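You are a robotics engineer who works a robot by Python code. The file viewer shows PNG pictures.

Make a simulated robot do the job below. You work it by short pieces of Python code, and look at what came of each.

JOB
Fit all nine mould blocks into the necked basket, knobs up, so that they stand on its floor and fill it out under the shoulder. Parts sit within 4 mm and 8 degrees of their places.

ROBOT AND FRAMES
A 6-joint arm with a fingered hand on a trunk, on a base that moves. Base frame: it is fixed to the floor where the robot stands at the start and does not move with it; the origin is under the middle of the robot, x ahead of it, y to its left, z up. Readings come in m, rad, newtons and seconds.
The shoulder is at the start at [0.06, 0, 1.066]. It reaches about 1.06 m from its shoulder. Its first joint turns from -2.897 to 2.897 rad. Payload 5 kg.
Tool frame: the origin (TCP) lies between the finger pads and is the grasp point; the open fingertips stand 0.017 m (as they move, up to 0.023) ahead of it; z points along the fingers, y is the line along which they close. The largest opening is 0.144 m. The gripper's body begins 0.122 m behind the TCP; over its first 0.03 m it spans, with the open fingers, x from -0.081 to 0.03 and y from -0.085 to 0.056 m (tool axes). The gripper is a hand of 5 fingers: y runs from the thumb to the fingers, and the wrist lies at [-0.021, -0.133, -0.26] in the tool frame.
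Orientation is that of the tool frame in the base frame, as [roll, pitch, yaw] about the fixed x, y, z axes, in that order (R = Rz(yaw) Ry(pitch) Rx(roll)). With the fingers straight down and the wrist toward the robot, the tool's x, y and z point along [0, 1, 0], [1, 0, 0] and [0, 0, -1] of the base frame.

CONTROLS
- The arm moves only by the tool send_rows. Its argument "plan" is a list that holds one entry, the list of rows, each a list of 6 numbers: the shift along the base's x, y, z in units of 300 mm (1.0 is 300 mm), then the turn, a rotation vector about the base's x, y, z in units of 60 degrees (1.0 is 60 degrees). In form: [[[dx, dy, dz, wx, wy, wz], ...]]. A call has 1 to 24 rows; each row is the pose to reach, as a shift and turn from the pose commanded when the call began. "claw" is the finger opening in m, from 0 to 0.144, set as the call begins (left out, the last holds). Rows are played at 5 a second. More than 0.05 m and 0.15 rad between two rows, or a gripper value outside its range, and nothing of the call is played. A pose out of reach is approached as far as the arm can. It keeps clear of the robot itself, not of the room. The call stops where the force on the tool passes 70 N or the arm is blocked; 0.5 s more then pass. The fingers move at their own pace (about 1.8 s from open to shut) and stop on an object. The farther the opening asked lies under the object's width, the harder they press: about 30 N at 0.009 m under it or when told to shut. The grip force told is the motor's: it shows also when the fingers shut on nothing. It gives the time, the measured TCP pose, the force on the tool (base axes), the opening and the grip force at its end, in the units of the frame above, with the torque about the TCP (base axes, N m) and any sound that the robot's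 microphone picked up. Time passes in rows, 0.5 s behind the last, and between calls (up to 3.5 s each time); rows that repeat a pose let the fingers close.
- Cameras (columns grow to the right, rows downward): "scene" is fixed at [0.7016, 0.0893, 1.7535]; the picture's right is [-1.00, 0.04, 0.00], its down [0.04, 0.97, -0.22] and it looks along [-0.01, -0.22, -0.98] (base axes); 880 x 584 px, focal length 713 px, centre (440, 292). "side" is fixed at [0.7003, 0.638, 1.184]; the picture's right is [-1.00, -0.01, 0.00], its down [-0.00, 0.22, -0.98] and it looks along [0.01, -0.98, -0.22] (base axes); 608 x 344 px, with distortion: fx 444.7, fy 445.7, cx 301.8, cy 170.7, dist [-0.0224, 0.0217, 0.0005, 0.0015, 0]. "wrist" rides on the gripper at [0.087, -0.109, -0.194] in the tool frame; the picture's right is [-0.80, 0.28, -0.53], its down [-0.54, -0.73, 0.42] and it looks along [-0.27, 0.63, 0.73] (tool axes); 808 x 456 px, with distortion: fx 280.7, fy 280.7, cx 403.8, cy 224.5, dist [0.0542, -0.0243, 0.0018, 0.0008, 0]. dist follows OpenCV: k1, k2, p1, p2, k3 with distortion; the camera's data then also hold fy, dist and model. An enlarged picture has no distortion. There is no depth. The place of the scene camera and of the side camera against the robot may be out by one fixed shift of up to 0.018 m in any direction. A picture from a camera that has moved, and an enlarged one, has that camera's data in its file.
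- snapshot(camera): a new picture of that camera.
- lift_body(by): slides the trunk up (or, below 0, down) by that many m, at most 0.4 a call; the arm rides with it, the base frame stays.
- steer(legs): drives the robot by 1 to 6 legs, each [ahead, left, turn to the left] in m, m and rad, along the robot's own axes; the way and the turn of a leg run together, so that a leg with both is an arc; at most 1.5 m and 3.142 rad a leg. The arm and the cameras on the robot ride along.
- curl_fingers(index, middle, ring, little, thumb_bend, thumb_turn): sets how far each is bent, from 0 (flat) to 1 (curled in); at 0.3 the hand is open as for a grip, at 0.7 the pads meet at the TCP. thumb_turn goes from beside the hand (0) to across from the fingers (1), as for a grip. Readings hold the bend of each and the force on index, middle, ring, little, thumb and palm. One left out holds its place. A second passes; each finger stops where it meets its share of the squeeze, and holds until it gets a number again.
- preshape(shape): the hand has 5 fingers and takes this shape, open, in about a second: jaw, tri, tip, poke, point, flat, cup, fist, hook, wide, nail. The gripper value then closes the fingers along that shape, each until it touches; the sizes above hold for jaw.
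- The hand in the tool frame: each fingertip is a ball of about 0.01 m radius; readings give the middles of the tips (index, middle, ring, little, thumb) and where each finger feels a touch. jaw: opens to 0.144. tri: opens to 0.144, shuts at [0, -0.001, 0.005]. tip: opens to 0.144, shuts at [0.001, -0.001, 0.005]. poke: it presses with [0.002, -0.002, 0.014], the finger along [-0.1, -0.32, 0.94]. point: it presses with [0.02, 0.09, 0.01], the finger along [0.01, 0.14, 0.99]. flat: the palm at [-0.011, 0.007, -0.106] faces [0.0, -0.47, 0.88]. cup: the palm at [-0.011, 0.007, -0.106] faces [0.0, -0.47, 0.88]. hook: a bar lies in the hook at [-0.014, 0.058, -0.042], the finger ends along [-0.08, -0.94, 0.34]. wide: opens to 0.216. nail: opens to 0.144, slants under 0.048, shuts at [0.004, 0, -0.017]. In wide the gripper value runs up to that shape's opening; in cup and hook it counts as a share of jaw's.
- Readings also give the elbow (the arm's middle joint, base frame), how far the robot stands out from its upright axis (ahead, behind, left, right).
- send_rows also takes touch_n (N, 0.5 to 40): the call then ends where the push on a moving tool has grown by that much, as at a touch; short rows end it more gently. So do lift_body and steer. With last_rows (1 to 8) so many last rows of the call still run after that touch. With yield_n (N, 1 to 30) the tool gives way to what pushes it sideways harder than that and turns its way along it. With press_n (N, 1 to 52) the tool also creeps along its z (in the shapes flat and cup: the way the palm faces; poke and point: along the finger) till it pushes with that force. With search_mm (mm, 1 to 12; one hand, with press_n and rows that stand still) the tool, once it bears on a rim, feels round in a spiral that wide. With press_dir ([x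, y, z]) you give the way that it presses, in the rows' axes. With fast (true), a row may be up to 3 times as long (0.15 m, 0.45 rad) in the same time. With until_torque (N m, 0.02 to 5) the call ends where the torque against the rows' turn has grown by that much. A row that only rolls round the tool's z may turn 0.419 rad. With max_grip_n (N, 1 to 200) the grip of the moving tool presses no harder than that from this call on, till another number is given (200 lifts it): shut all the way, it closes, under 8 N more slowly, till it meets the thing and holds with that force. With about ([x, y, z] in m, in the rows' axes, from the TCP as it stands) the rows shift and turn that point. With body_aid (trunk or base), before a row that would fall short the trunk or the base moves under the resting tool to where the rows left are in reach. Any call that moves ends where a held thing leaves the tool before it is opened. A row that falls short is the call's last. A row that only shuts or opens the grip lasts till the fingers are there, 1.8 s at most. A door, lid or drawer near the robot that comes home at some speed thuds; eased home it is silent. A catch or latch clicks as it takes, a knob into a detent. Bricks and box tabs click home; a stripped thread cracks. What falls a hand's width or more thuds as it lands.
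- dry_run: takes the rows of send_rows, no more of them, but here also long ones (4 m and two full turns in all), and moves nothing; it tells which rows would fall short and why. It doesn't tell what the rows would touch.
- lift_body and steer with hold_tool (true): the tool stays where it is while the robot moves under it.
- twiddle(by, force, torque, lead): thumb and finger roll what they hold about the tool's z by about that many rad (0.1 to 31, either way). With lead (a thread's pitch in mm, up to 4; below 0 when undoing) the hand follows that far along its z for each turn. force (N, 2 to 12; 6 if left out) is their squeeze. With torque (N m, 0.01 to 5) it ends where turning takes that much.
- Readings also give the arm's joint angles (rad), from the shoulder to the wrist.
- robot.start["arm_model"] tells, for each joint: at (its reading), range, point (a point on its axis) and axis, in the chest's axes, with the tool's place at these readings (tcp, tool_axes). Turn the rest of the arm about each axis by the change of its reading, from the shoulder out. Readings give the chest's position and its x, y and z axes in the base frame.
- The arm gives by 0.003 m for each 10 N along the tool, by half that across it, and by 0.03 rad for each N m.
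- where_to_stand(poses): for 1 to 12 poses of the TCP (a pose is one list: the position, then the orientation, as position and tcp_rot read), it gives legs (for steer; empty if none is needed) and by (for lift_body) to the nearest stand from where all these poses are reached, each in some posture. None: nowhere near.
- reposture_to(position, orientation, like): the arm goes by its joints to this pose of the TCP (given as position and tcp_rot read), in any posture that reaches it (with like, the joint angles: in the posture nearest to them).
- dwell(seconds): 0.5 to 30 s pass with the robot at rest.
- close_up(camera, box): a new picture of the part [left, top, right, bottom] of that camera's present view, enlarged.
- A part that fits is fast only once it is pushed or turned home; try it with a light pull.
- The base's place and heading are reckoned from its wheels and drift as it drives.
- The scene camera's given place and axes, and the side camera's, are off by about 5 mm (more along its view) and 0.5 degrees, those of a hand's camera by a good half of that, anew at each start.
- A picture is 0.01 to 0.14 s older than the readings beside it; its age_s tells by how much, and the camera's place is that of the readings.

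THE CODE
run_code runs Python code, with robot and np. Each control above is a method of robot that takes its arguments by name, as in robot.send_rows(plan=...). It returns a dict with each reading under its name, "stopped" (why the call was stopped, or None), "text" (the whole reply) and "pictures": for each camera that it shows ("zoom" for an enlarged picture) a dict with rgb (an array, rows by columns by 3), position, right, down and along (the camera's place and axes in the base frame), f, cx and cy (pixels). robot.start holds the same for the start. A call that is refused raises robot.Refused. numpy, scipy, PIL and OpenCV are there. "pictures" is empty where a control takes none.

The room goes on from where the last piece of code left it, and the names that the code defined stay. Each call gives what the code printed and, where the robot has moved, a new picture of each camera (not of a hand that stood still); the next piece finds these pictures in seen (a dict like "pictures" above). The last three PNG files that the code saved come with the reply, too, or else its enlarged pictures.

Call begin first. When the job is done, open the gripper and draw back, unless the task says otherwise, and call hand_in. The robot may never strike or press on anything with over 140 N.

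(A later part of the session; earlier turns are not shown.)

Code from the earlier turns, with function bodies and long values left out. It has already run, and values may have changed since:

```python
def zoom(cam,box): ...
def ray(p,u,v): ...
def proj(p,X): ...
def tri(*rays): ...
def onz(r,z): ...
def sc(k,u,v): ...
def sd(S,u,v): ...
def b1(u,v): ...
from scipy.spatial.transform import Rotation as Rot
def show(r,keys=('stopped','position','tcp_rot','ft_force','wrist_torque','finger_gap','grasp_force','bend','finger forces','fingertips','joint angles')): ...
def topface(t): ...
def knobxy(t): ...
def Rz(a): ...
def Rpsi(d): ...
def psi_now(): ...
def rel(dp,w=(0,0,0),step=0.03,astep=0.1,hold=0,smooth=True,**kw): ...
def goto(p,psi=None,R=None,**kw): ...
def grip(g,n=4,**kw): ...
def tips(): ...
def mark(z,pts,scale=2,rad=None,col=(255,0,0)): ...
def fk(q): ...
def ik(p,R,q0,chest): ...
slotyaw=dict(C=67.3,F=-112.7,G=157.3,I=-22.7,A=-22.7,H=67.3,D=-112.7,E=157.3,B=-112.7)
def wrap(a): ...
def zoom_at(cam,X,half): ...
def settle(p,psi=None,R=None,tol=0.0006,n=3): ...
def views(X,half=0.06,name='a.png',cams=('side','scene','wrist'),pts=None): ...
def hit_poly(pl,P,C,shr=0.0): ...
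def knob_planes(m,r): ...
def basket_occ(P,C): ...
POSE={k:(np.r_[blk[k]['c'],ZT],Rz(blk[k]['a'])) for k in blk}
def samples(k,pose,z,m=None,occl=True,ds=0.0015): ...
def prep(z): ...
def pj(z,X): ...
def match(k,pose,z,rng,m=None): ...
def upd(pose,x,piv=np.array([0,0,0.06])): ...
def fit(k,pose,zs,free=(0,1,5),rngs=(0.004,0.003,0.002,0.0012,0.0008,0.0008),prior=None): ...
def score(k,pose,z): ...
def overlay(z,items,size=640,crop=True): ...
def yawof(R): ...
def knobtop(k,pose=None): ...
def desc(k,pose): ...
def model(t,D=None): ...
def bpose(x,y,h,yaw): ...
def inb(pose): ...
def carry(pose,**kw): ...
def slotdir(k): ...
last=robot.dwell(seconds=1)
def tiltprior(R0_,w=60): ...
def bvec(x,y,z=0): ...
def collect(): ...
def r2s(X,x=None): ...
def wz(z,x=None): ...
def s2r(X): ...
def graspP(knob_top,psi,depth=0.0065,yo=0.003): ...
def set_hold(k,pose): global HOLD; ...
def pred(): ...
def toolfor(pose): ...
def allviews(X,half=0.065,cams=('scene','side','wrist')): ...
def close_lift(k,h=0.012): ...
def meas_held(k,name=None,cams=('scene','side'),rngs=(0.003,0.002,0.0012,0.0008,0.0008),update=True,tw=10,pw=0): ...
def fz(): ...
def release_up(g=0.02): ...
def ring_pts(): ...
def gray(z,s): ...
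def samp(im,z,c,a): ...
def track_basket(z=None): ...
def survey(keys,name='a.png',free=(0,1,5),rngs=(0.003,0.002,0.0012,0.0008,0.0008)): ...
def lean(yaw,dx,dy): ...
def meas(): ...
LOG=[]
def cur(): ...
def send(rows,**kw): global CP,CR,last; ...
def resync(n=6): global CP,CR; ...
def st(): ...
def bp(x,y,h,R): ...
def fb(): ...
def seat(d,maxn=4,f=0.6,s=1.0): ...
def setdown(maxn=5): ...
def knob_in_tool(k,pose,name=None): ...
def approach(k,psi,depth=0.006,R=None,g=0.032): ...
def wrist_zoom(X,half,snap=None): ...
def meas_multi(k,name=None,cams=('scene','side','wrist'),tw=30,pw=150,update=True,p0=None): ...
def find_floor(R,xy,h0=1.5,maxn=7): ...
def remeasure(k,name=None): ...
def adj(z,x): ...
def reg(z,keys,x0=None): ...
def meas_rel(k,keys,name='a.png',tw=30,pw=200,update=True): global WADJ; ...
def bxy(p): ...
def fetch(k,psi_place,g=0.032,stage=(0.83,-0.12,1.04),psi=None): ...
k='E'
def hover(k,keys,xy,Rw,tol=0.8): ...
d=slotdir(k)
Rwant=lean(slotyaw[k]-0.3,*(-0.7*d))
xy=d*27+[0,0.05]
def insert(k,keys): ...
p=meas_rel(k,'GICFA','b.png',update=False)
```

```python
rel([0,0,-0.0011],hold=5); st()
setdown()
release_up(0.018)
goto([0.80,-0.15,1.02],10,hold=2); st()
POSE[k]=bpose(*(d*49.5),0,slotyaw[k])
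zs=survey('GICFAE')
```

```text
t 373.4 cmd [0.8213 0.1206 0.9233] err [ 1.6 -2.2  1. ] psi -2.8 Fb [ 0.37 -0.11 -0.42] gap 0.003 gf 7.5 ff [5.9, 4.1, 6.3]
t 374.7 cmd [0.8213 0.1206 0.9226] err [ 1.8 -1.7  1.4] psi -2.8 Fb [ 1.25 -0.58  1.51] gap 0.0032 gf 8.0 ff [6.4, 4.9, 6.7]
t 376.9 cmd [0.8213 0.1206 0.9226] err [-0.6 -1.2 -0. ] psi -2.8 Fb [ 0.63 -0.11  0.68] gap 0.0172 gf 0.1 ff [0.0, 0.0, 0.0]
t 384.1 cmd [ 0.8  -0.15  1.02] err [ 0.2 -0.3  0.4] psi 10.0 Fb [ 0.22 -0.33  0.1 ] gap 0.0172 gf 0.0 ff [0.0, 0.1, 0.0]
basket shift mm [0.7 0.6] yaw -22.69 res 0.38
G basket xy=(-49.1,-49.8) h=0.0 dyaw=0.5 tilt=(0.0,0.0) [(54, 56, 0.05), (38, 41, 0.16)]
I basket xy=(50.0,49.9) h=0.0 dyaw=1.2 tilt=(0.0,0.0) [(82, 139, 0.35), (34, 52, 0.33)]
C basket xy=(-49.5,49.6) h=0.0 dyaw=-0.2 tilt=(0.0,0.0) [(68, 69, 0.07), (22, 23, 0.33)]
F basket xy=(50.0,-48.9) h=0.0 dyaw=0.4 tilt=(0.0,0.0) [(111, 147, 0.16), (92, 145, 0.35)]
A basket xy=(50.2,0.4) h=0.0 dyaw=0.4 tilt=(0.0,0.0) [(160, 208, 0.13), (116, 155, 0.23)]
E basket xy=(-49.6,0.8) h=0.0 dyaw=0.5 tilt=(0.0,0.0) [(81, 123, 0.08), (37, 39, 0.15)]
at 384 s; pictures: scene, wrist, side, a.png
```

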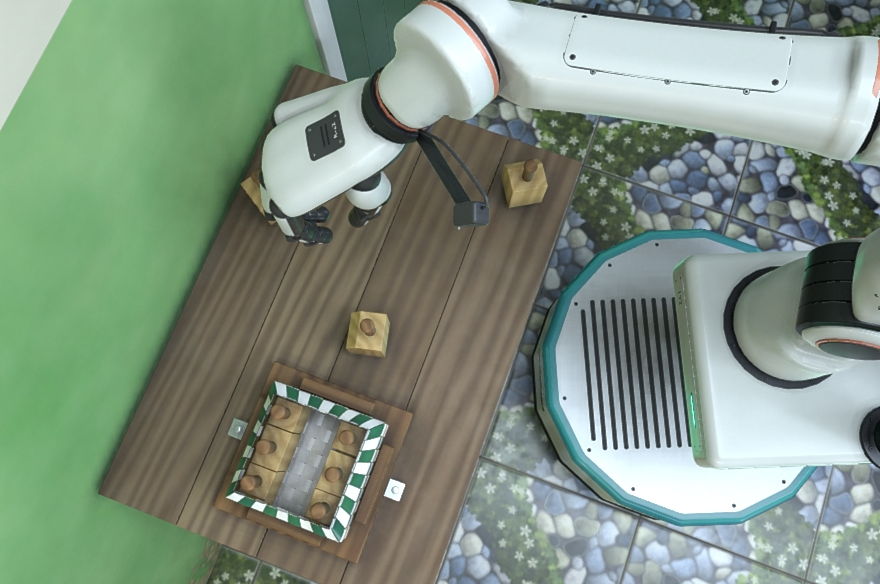

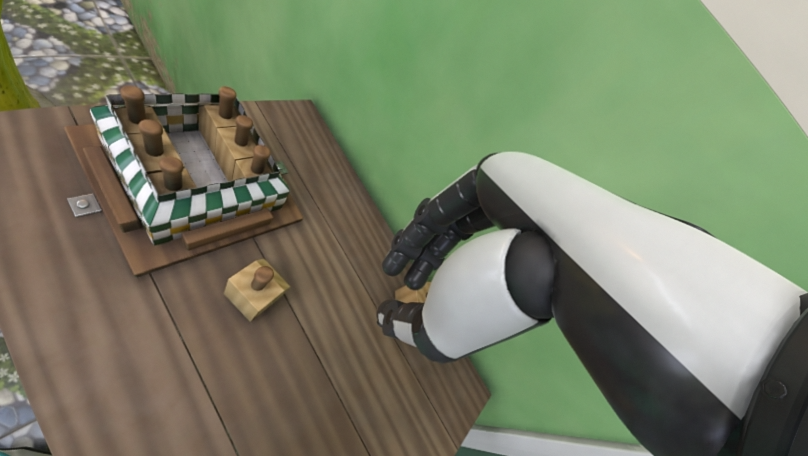

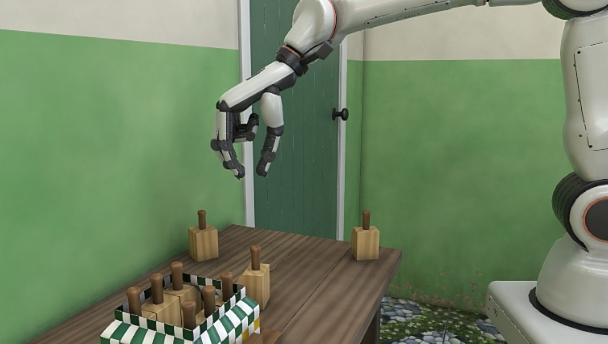

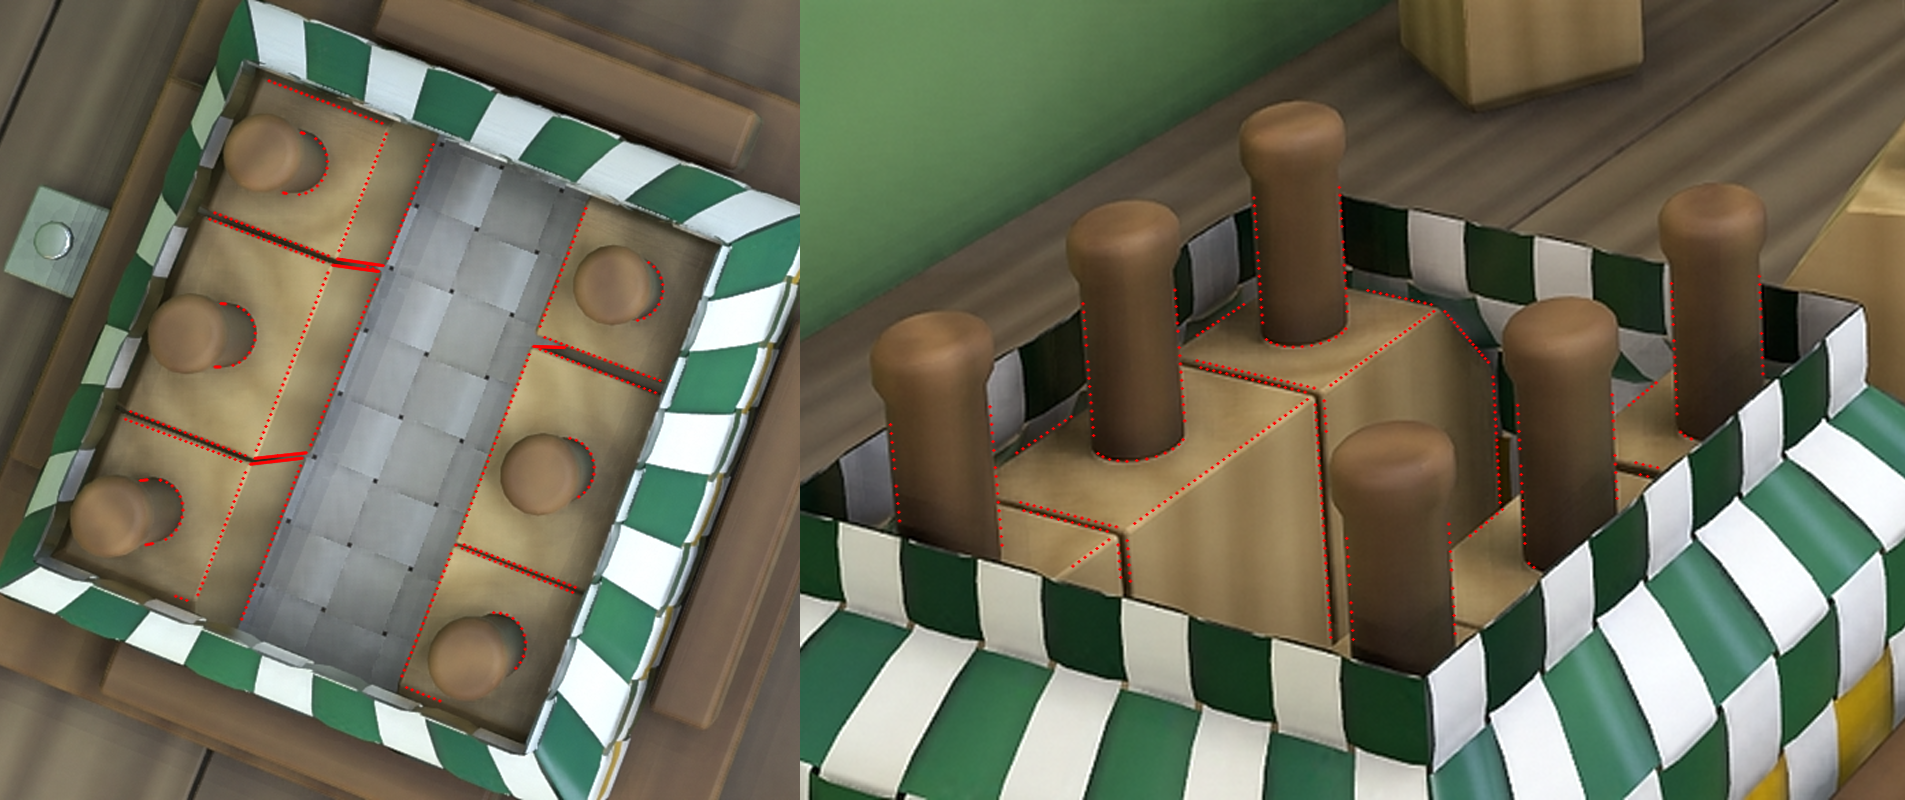

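```python
def fetch(k,psi_place,g=0.032,stage=(0.83,-0.12,1.04),psi=None,depth=0.0065):
    psi=psi_place-wrap(slotyaw[k]-yawof(POSE[k][1])) if psi is None else psi; print('psi',psi)
    tg=approach(k,psi,g=g,depth=depth)
    if tg is None: return False
    if not close_lift(k): print('no grip'); return False
    rel([0,0,0.12],step=0.025)
    goto(stage,psi_place,step=0.025,astep=0.08,hold=3); st()
    p,info=meas_held(k,'a.png',rngs=(0.005,0.004,0.003,0.002,0.0012,0.0008,0.0008))
    return True
print((np.mean(LOG[-25:],0)*1e3).round(1)); resync(25)
k='H'; ok=fetch(k,52,stage=(0.86,-0.07,1.04))
```

```text
[ 0.3 -1.5  0.8  2.9 -0.5 -2.5]
psi -25.43712064987045
H t=[ 0.7911 -0.0687  0.7893] yaw=-10.2 tilt=(0.0,0.0) knob=[ 0.7848 -0.0676  0.8943] [(156, 353, 0.18), (199, 304, 0.31)] moved mm 0.1
t 390.0 cmd [ 0.7808 -0.0527  0.9048] err [-0.3  1.9  0.7] psi -25.4 Fb [ 0.07 -0.23  0.  ] gap 0.03 gf 0.0 ff [0.0, 0.0, 0.1]
knob in tool [-2.5617  2.8701  4.99  ] [(231, 339, 0.24)]
knob in tool [0.4595 0.5627 4.9905] [(243, 340, 0.23)]
t 393.7 cmd [ 0.7814 -0.0562  0.9048] err [-0.8  2.1 -0. ] psi -25.4 Fb [-0.05  0.01 -0.03] gap 0.0065 gf 7.6 ff [4.4, 3.5, 7.4]
[[0.0069, 0.0069, 0.0062], [-0.0066, 0.0063, 0.0059], None, None, [0.0012, -0.0084, 0.0064]]
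H basket xy=(-7.4,-175.9) h=-15.4 dyaw=13.0 tilt=(0.2,0.7) [(109, 351, 0.17), (218, 304, 0.17)] knob vs pred mm [1.1 0.3 0.2]
t 395.2 cmd [ 0.7814 -0.0562  0.9168] err [-0.3  2.2 -0.3] psi -25.4 Fb [ 0.17  0.23 -0.77] gap 0.0066 gf 7.9 ff [5.4, 4.1, 7.3]
t 403.7 cmd [ 0.86 -0.07  1.04] err [ 0.7  1.4 -0.5] psi 52.0 Fb [-0.22  0.05 -0.84] gap 0.0083 gf 8.5 ff [6.2, 3.9, 7.0]
H basket xy=(60.9,-153.8) h=119.7 dyaw=1.0 tilt=(2.3,-0.4) [(210, 350, 0.1), (266, 358, 0.21)] knob vs pred mm [ 4.4 -0.9 -0.3]
at 404 s; pictures: scene, wrist, side, a.png
```

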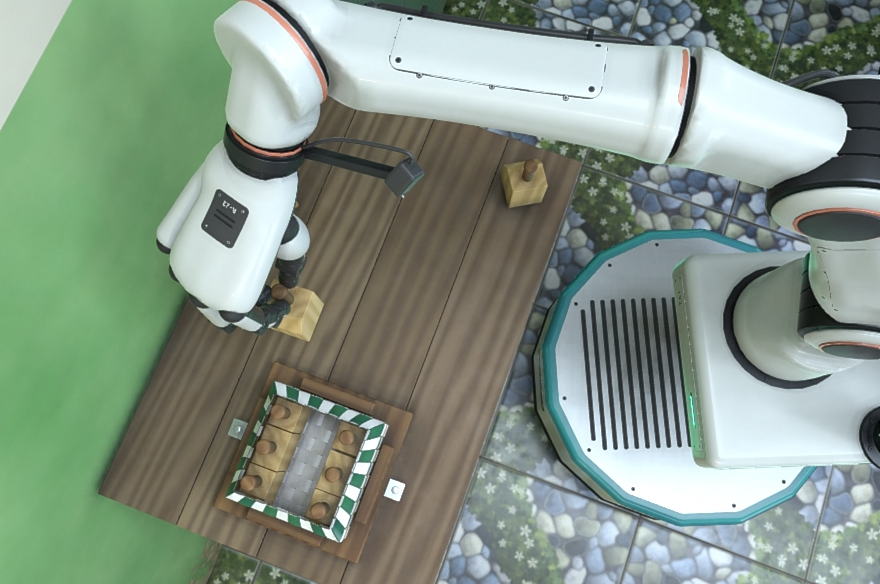

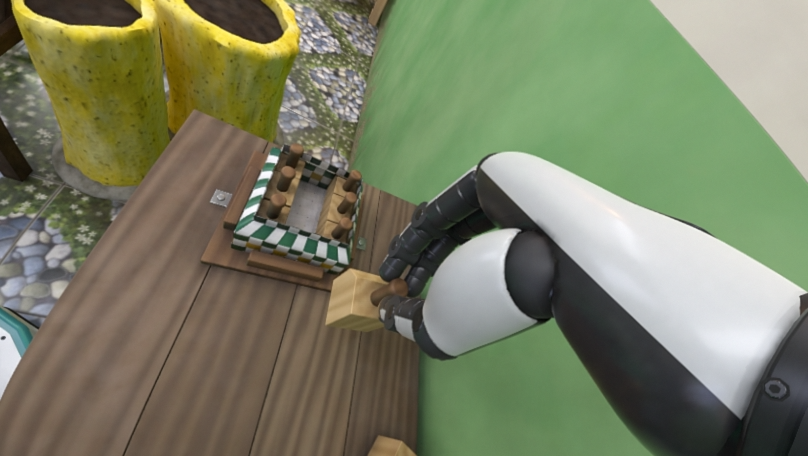

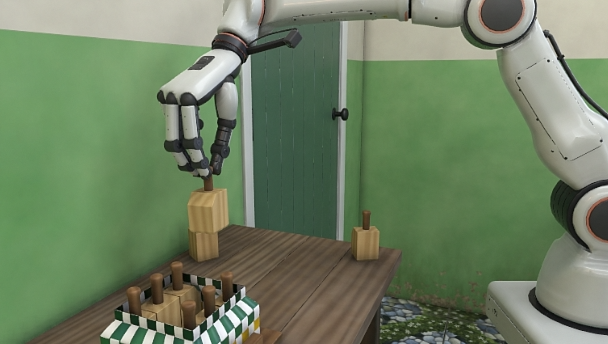

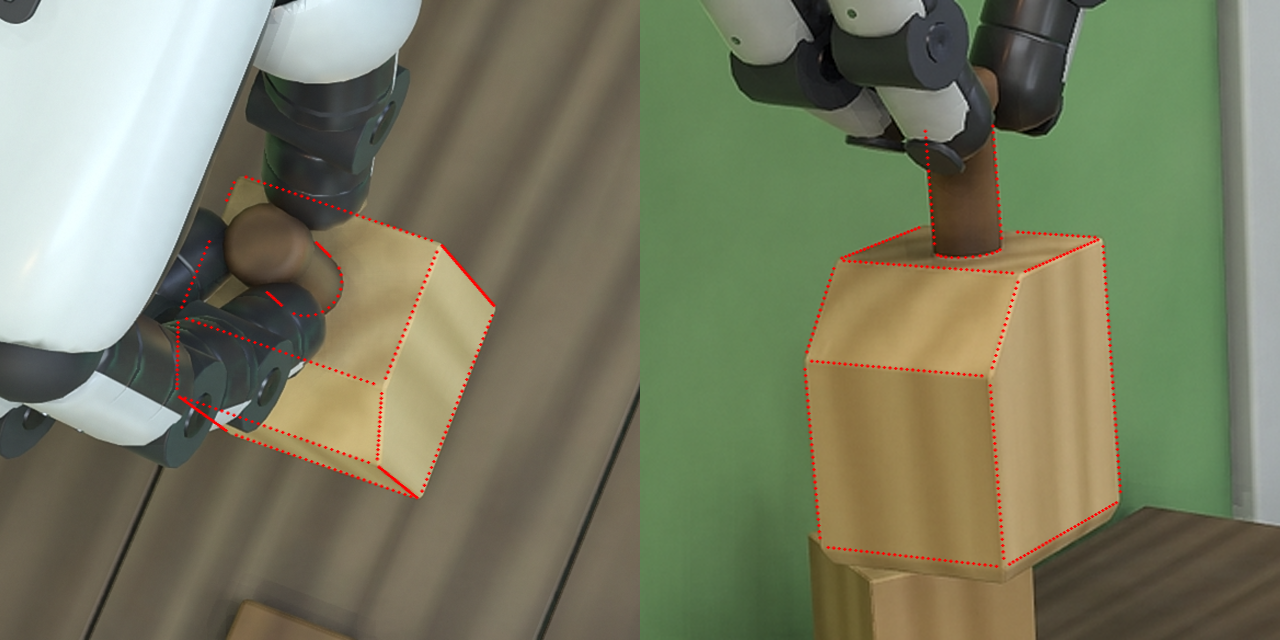

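```python
WADJ=np.array([-1,0.3,0.7,0,1,2])*1e-3
d=slotdir(k); Rwant=lean(slotyaw[k]+0.3,*(-0.7*d)); print(d)
xy=d*27+[0.3,0]
def hover(k,keys,xy,Rw,tol=(1.0,1.0)):
    carry((pred()[0]+[0,0,0.002],Rw),astep=0.04,hold=3)
    p,info=meas_held(k)
    carry(bp(*xy,118,Rw),step=0.025,hold=3); st()
    p=meas_rel(k,keys,'a.png')
    if np.linalg.norm(bxy(p)[:2]-xy)>6: print('CHECK hover'); return None
    carry(bp(*xy,112,Rw),hold=1)
    carry(bp(*xy,70,Rw),step=0.012,hold=3); st()
    for i in range(3):
        p=meas_rel(k,keys,'b.png')
        if (np.abs(bxy(p)[:2]-xy)<tol).all() and Rot.from_matrix(p[1]@Rw.T).magnitude()<np.radians(1.6): break
        if i<2: carry(bp(*xy,69.5,Rw),hold=4)
    return p
p=hover(k,'GICFAE',xy,Rwant,tol=(0.8,3))
p2,info=meas_held(k,'c.png',update=False,tw=30,pw=300)
```

```text
[0. 1.]
H basket xy=(59.1,-153.3) h=121.5 dyaw=0.4 tilt=(0.2,-0.9) [(209, 354, 0.09), (267, 358, 0.2)] knob vs pred mm [-1.2  0.7 -0.2]
t 408.9 cmd [0.8699 0.1206 1.0378] err [ 0.5  0.5 -0.2] psi 51.3 Fb [ 0.25  0.17 -0.94] gap 0.0061 gf 7.6 ff [5.6, 2.5, 6.7]
reg [-1.2 -1.   0.7  4.2  0.1 -1.3] 414 519 0.17
H basket xy=(3.1,27.6) h=118.5 dyaw=0.0 tilt=(-2.0,-0.6) [(219, 356, 0.14), (184, 340, 0.28)] knob vs pred mm [-0.5  1.   0.5]
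t 411.8 cmd [0.8704 0.1194 0.9893] err [ 1.1 -0.   0.3] psi 51.5 Fb [-0.04 -0.22 -0.77] gap 0.0072 gf 8.0 ff [5.7, 2.8, 6.6]
reg [-1.3 -0.2  1.   0.3  3.2 -0.6] 381 485 0.16
H basket xy=(1.8,23.9) h=69.3 dyaw=0.8 tilt=(-0.4,0.3) [(223, 294, 0.08), (246, 337, 0.2)] knob vs pred mm [ 0.2 -1.4 -0.5]
reg [-1.6 -0.9  0.5  1.6  1.   0.7] 398 506 0.16
H basket xy=(-1.4,27.5) h=69.9 dyaw=0.2 tilt=(0.9,-0.7) [(238, 296, 0.1), (224, 329, 0.21)] knob vs pred mm [0.1 0.4 0.3]
reg [-1.8 -1.5  0.5 -2.   1.1  0.3] 364 493 0.16
H basket xy=(-0.1,26.4) h=69.4 dyaw=0.2 tilt=(0.1,-0.6) [(246, 291, 0.11), (227, 332, 0.23)] knob vs pred mm [-0.3 -0.2 -0.1]
H basket xy=(-0.1,26.5) h=69.5 dyaw=0.4 tilt=(-0.1,-0.4) [(130, 352, 0.18), (231, 290, 0.09)] knob vs pred mm [-0.1  0.4  0.1]
at 414 s; pictures: scene, wrist, side, a.png, b.png, c.png
```

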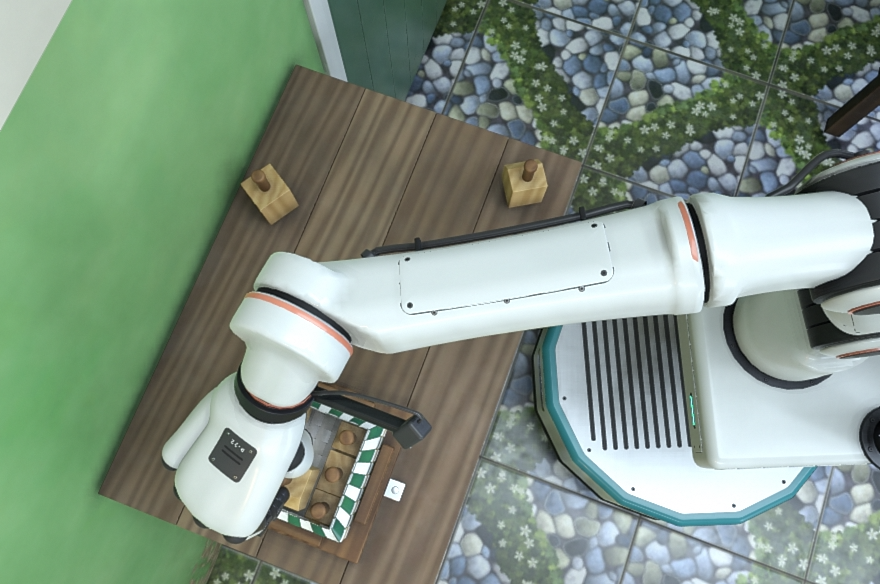

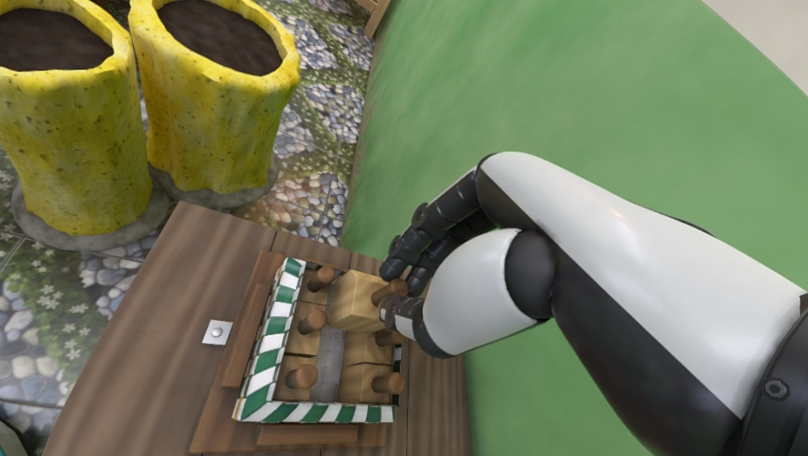

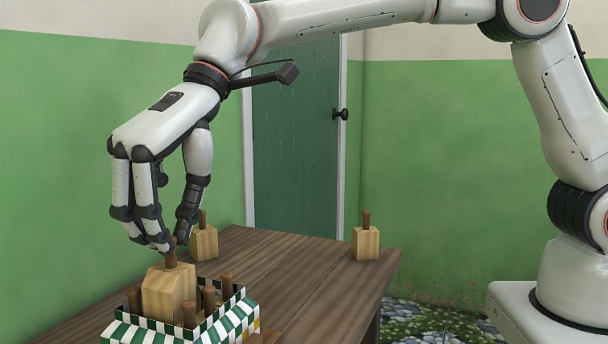

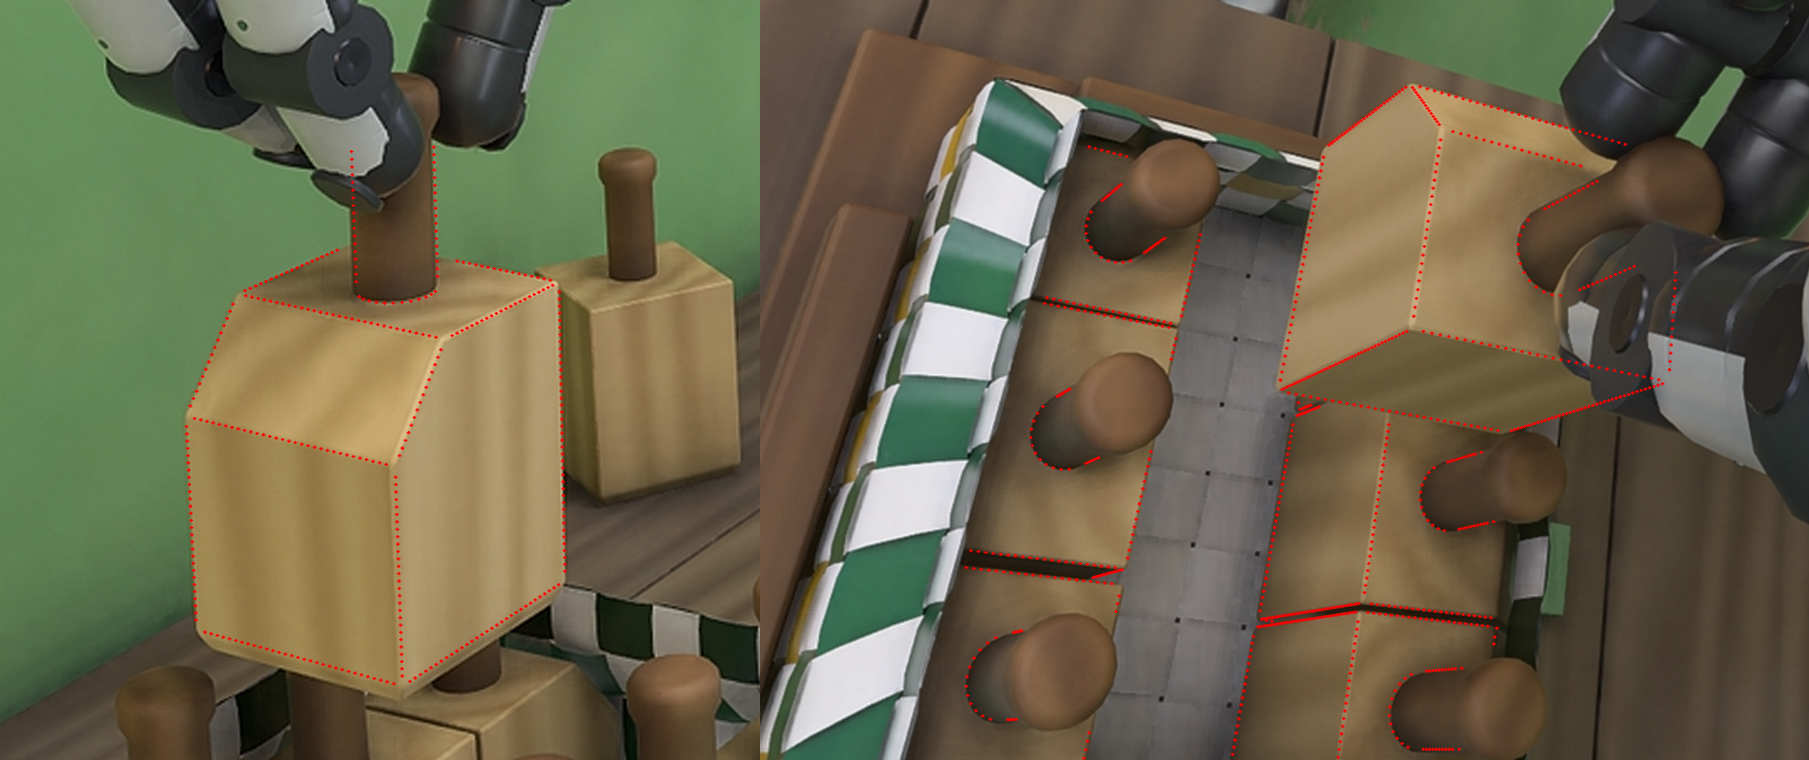

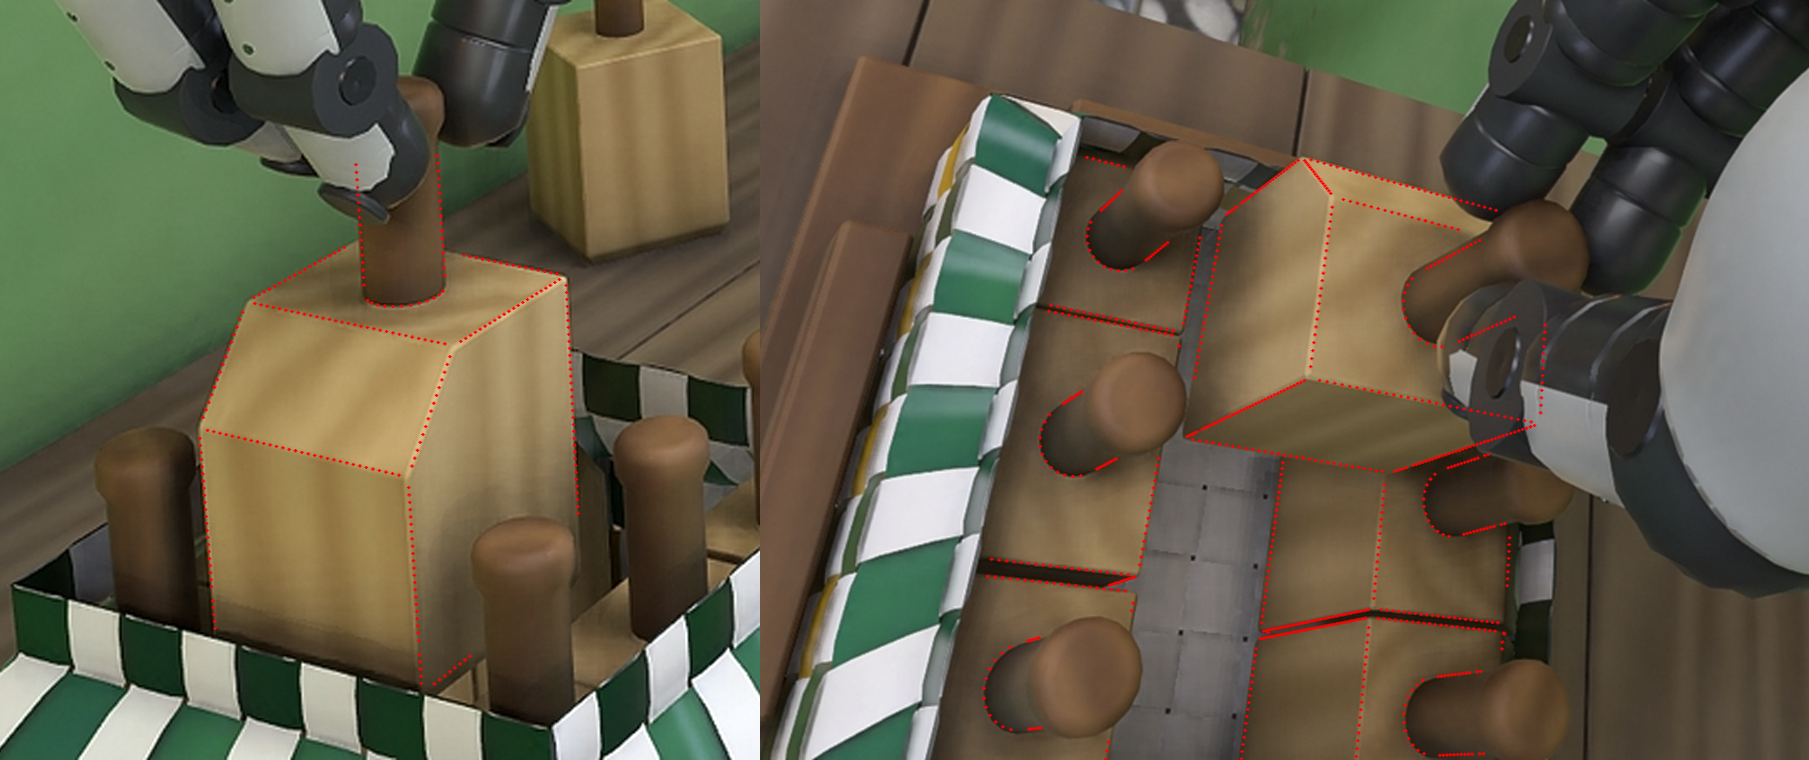

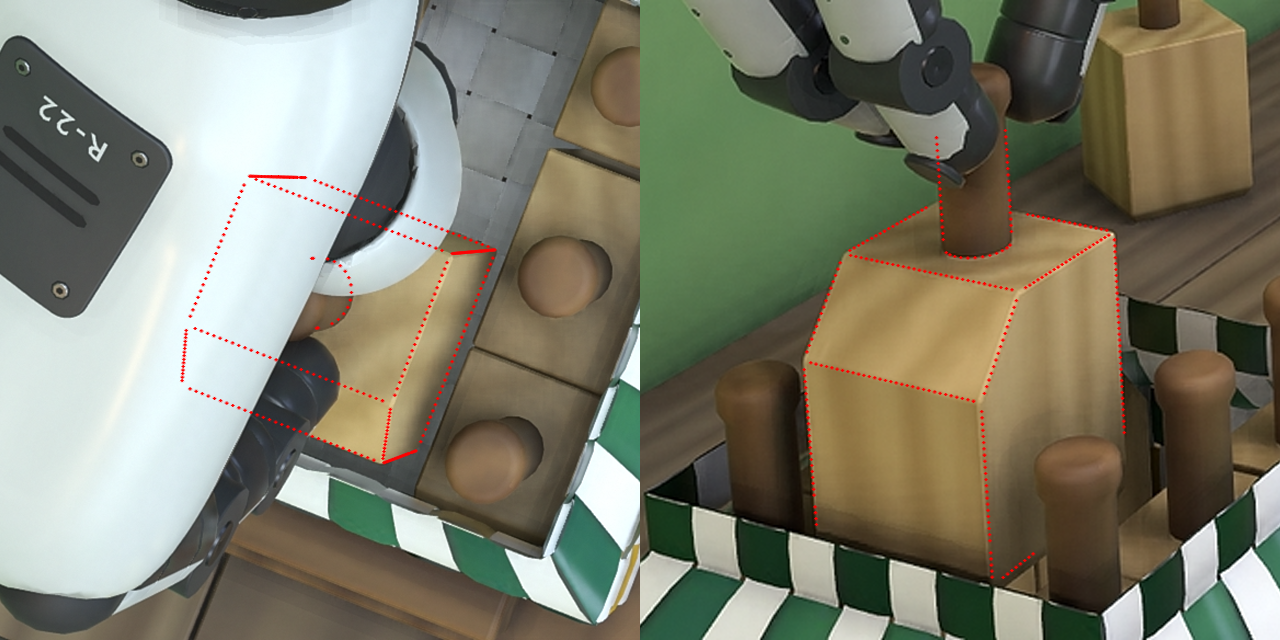

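```python
keys='GICFAE'
p=insert(k,keys)
if p is not None:
    Rw=pred()[1]
    carry(bp(*(xy+d),5,Rw),step=0.006,hold=4,touch_n=2.5); st()
    if not last['stopped']:
        hf=find_floor(Rw,xy+2*d,h0=1.5)
        rel([0,0,0.0019],hold=5); st()
        p=meas_rel(k,keys,'a.png',update=False)
        rel(bvec(*(d*(48-abs(bxy(p)[1]))),0.1),step=0.004,hold=5,touch_n=3); st()
        if not last['stopped']: seat(d,maxn=3,f=0.35)
        p=meas_rel(k,keys,'b.png',update=False)
```

```text
t 416.6 cmd [0.8701 0.1204 0.974 ] err [ 0.5 -0.  -0.7] psi 51.1 Fb [-0.03 -0.   -0.94] gap 0.0077 gf 8.4 ff [5.6, 2.8, 6.6]
reg [-2.2 -1.3  0.8 -1.6  3.6 -0.8] 377 489 0.16
H basket xy=(1.1,26.6) h=53.8 dyaw=0.4 tilt=(-0.9,-0.4) [(205, 249, 0.1), (223, 305, 0.26)] knob vs pred mm [-0.3  0.6 -0.7]
t 420.2 cmd [0.8698 0.1218 0.9252] err [ 1.4 -0.3 -0. ] psi 51.1 Fb [-0.2  -0.02 -0.91] gap 0.0077 gf 8.2 ff [5.6, 2.8, 6.6]
t 421.5 cmd [0.8702 0.1228 0.9217] err [-0.2  0.8 -1.1] psi 51.1 Fb [ 0.43  0.19 -0.8 ] gap 0.0077 gf 8.4 ff [5.7, 2.8, 6.6]
t 422.8 cmd [0.8702 0.1228 0.921 ] err [ 0.2  0.5 -0.7] psi 51.1 Fb [ 0.09  0.01 -1.04] gap 0.0077 gf 7.9 ff [5.6, 2.8, 6.6]
t 424.1 cmd [0.8702 0.1228 0.9203] err [ 0.2  0.5 -0. ] psi 51.1 Fb [ 0.18 -0.11 -0.72] gap 0.0077 gf 8.4 ff [5.6, 2.8, 6.6]
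t 425.4 cmd [0.8702 0.1228 0.9196] err [-0.5  0.1  0.1] psi 51.1 Fb [0.05 0.3  1.57] gap 0.0078 gf 8.4 ff [6.0, 3.3, 7.1]
floor at predicted h -0.6
t 426.7 cmd [0.8702 0.1228 0.9215] err [-0.2 -0.6 -0.9] psi 51.1 Fb [ 0.29  0.12 -1.07] gap 0.0078 gf 8.1 ff [5.7, 2.8, 6.7]
reg [-1.9  0.3  1.7 -1.8 -0.8  2.7] 358 483 0.17
H basket xy=(-0.0,27.4) h=0.2 dyaw=0.4 tilt=(-0.7,0.1) [(55, 94, 0.23), (108, 188, 0.18)] knob vs pred mm [-0.3 -0.7 -1. ]
t 429.7 cmd [0.8782 0.1418 0.9216] err [-0.1  0.6  0.3] psi 51.1 Fb [-0.19 -0.11 -0.83] gap 0.0078 gf 8.2 ff [5.7, 2.9, 6.6]
t 431.0 cmd [0.8785 0.1427 0.9216] err [-0.4 -0.3  0.3] psi 51.1 Fb [ 0.36  0.11 -0.92] gap 0.0078 gf 8.0 ff [5.7, 2.8, 6.6]
t 432.3 cmd [0.8789 0.1437 0.9216] err [-1.1  1.4 -1. ] psi 51.1 Fb [ 0.07 -0.2  -0.97] gap 0.0078 gf 8.1 ff [5.5, 3.1, 6.7]
t 433.6 cmd [0.8793 0.1446 0.9216] err [-0.4  0.3  0.7] psi 51.1 Fb [-0.02 -0.16 -0.76] gap 0.0078 gf 7.8 ff [5.4, 3.0, 7.1]
reg [-2.7 -0.3  1.4 -1.2  2.6  1.6] 405 576 0.19
H basket xy=(-1.8,50.4) h=0.9 dyaw=2.4 tilt=(0.4,0.5) [(32, 46, 0.17), (71, 146, 0.21)] knob vs pred mm [ 0.1 -0.8 -0.5]
at 434 s; pictures: scene, wrist, side, a.png, b.png
```

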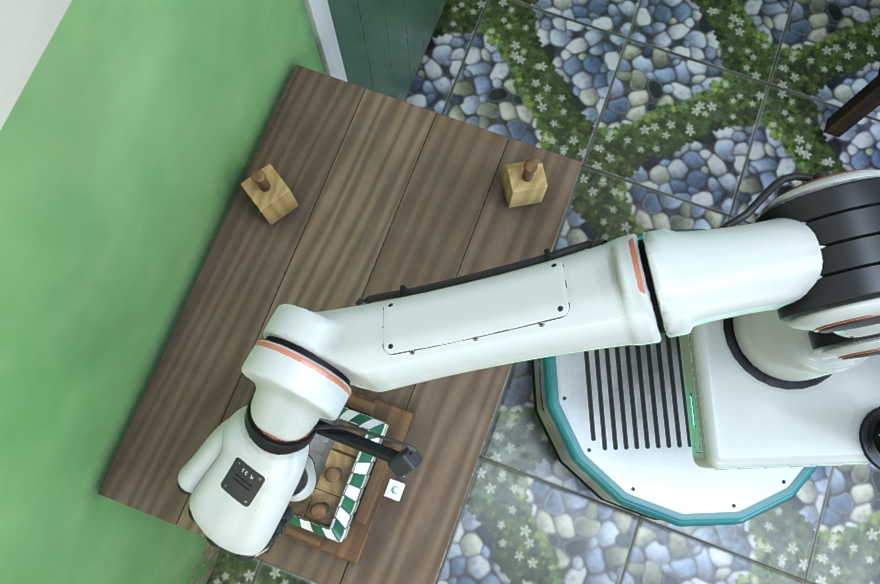

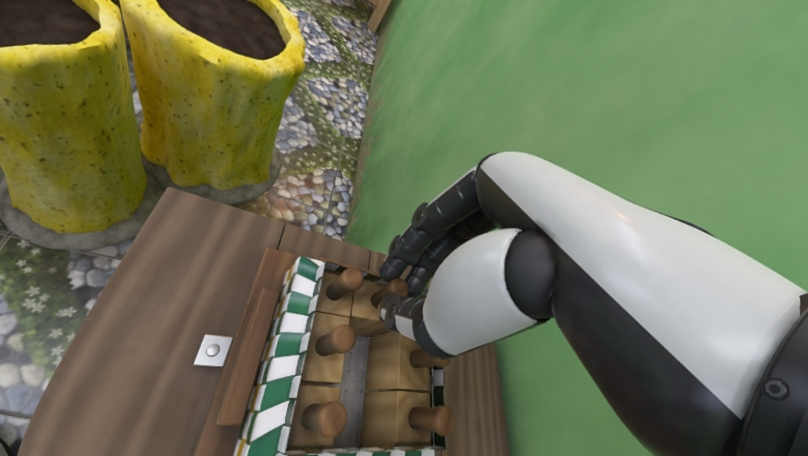

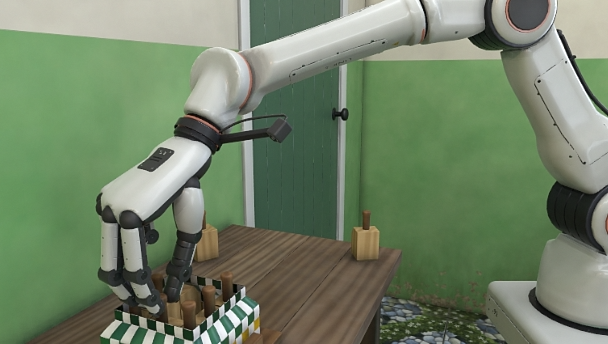

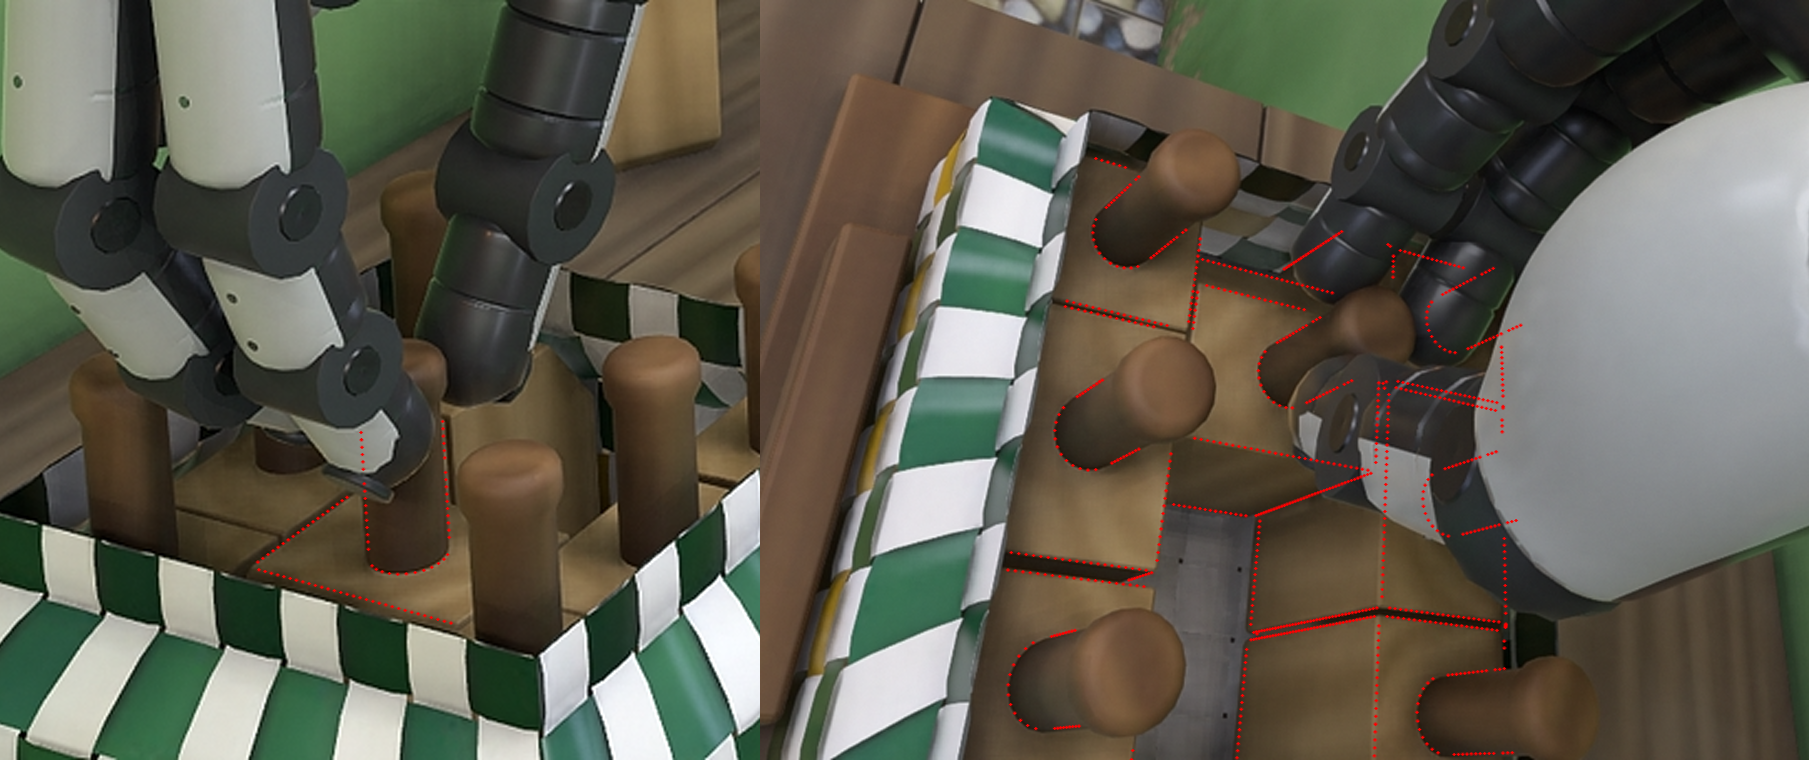

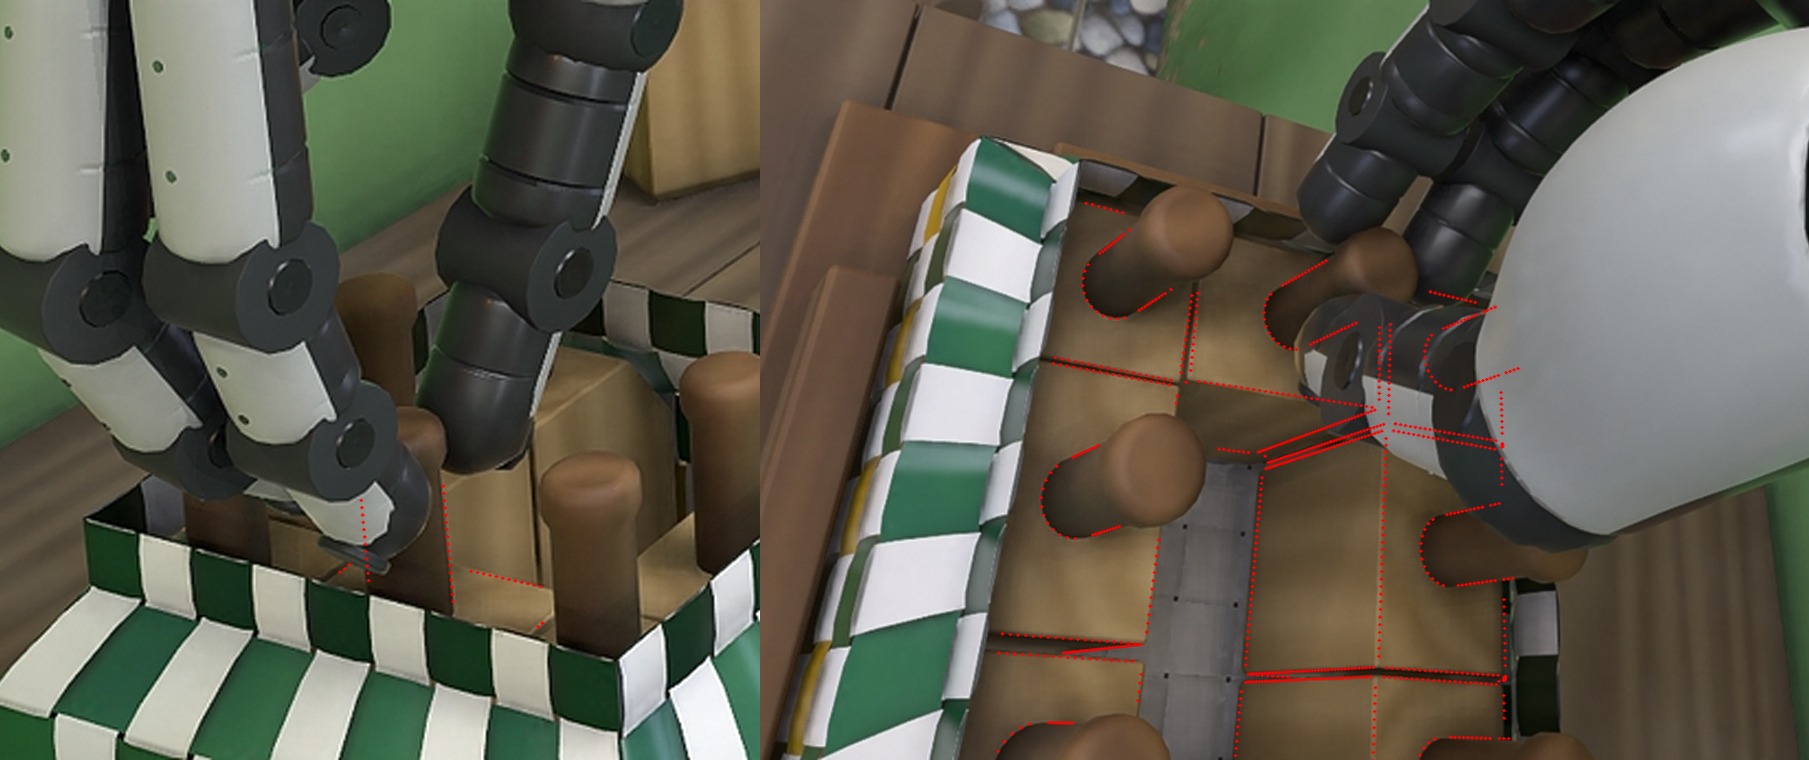

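```python
rel(bvec(0.8,0.2),hold=4); st()
rel([0,0,-0.0012],hold=5); st()
setdown()
release_up(0.016)
goto([0.78,-0.15,1.02],55,hold=2); st()
POSE[k]=bpose(*(d*49.5),0,slotyaw[k])
zs=survey('GICFAEH')
```

```text
t 434.7 cmd [0.8801 0.1444 0.9216] err [-0.  -0.2  0.5] psi 51.1 Fb [ 0.06 -0.7  -0.79] gap 0.0078 gf 8.2 ff [5.5, 2.9, 7.1]
t 436.0 cmd [0.8801 0.1444 0.9204] err [ 0.5 -1.1  1.2] psi 51.1 Fb [-0.39 -0.7   0.96] gap 0.0076 gf 8.0 ff [5.8, 3.0, 7.6]
t 438.2 cmd [0.8801 0.1444 0.9204] err [ 0.6 -0.9  0.7] psi 51.1 Fb [-0.06 -0.19  0.4 ] gap 0.0136 gf 0.1 ff [0.1, 0.1, 0.0]
t 445.8 cmd [ 0.78 -0.15  1.02] err [1.3 0.8 0.5] psi 55.0 Fb [-0.17 -0.31  0.03] gap 0.0147 gf 0.1 ff [0.0, 0.0, 0.0]
basket shift mm [0.6 0.6] yaw -22.69 res 0.44
G basket xy=(-49.1,-49.8) h=0.0 dyaw=0.6 tilt=(0.0,0.0) [(54, 56, 0.05), (37, 42, 0.16)]
I basket xy=(50.4,49.5) h=0.0 dyaw=-2.0 tilt=(0.0,0.0) [(44, 83, 0.37), (33, 44, 0.25)]
C basket xy=(-49.7,49.6) h=0.0 dyaw=0.5 tilt=(0.0,0.0) [(57, 60, 0.06), (15, 23, 0.3)]
F basket xy=(49.9,-49.0) h=0.0 dyaw=0.5 tilt=(0.0,0.0) [(115, 147, 0.19), (80, 140, 0.37)]
A basket xy=(49.9,0.5) h=0.0 dyaw=1.6 tilt=(0.0,0.0) [(147, 215, 0.27), (57, 90, 0.32)]
E basket xy=(-49.5,0.8) h=0.0 dyaw=0.3 tilt=(0.0,0.0) [(84, 122, 0.07), (39, 40, 0.11)]
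H basket xy=(0.1,49.0) h=0.0 dyaw=-0.2 tilt=(0.0,0.0) [(158, 196, 0.18), (35, 46, 0.38)]
at 446 s; pictures: scene, wrist, side, a.png
```

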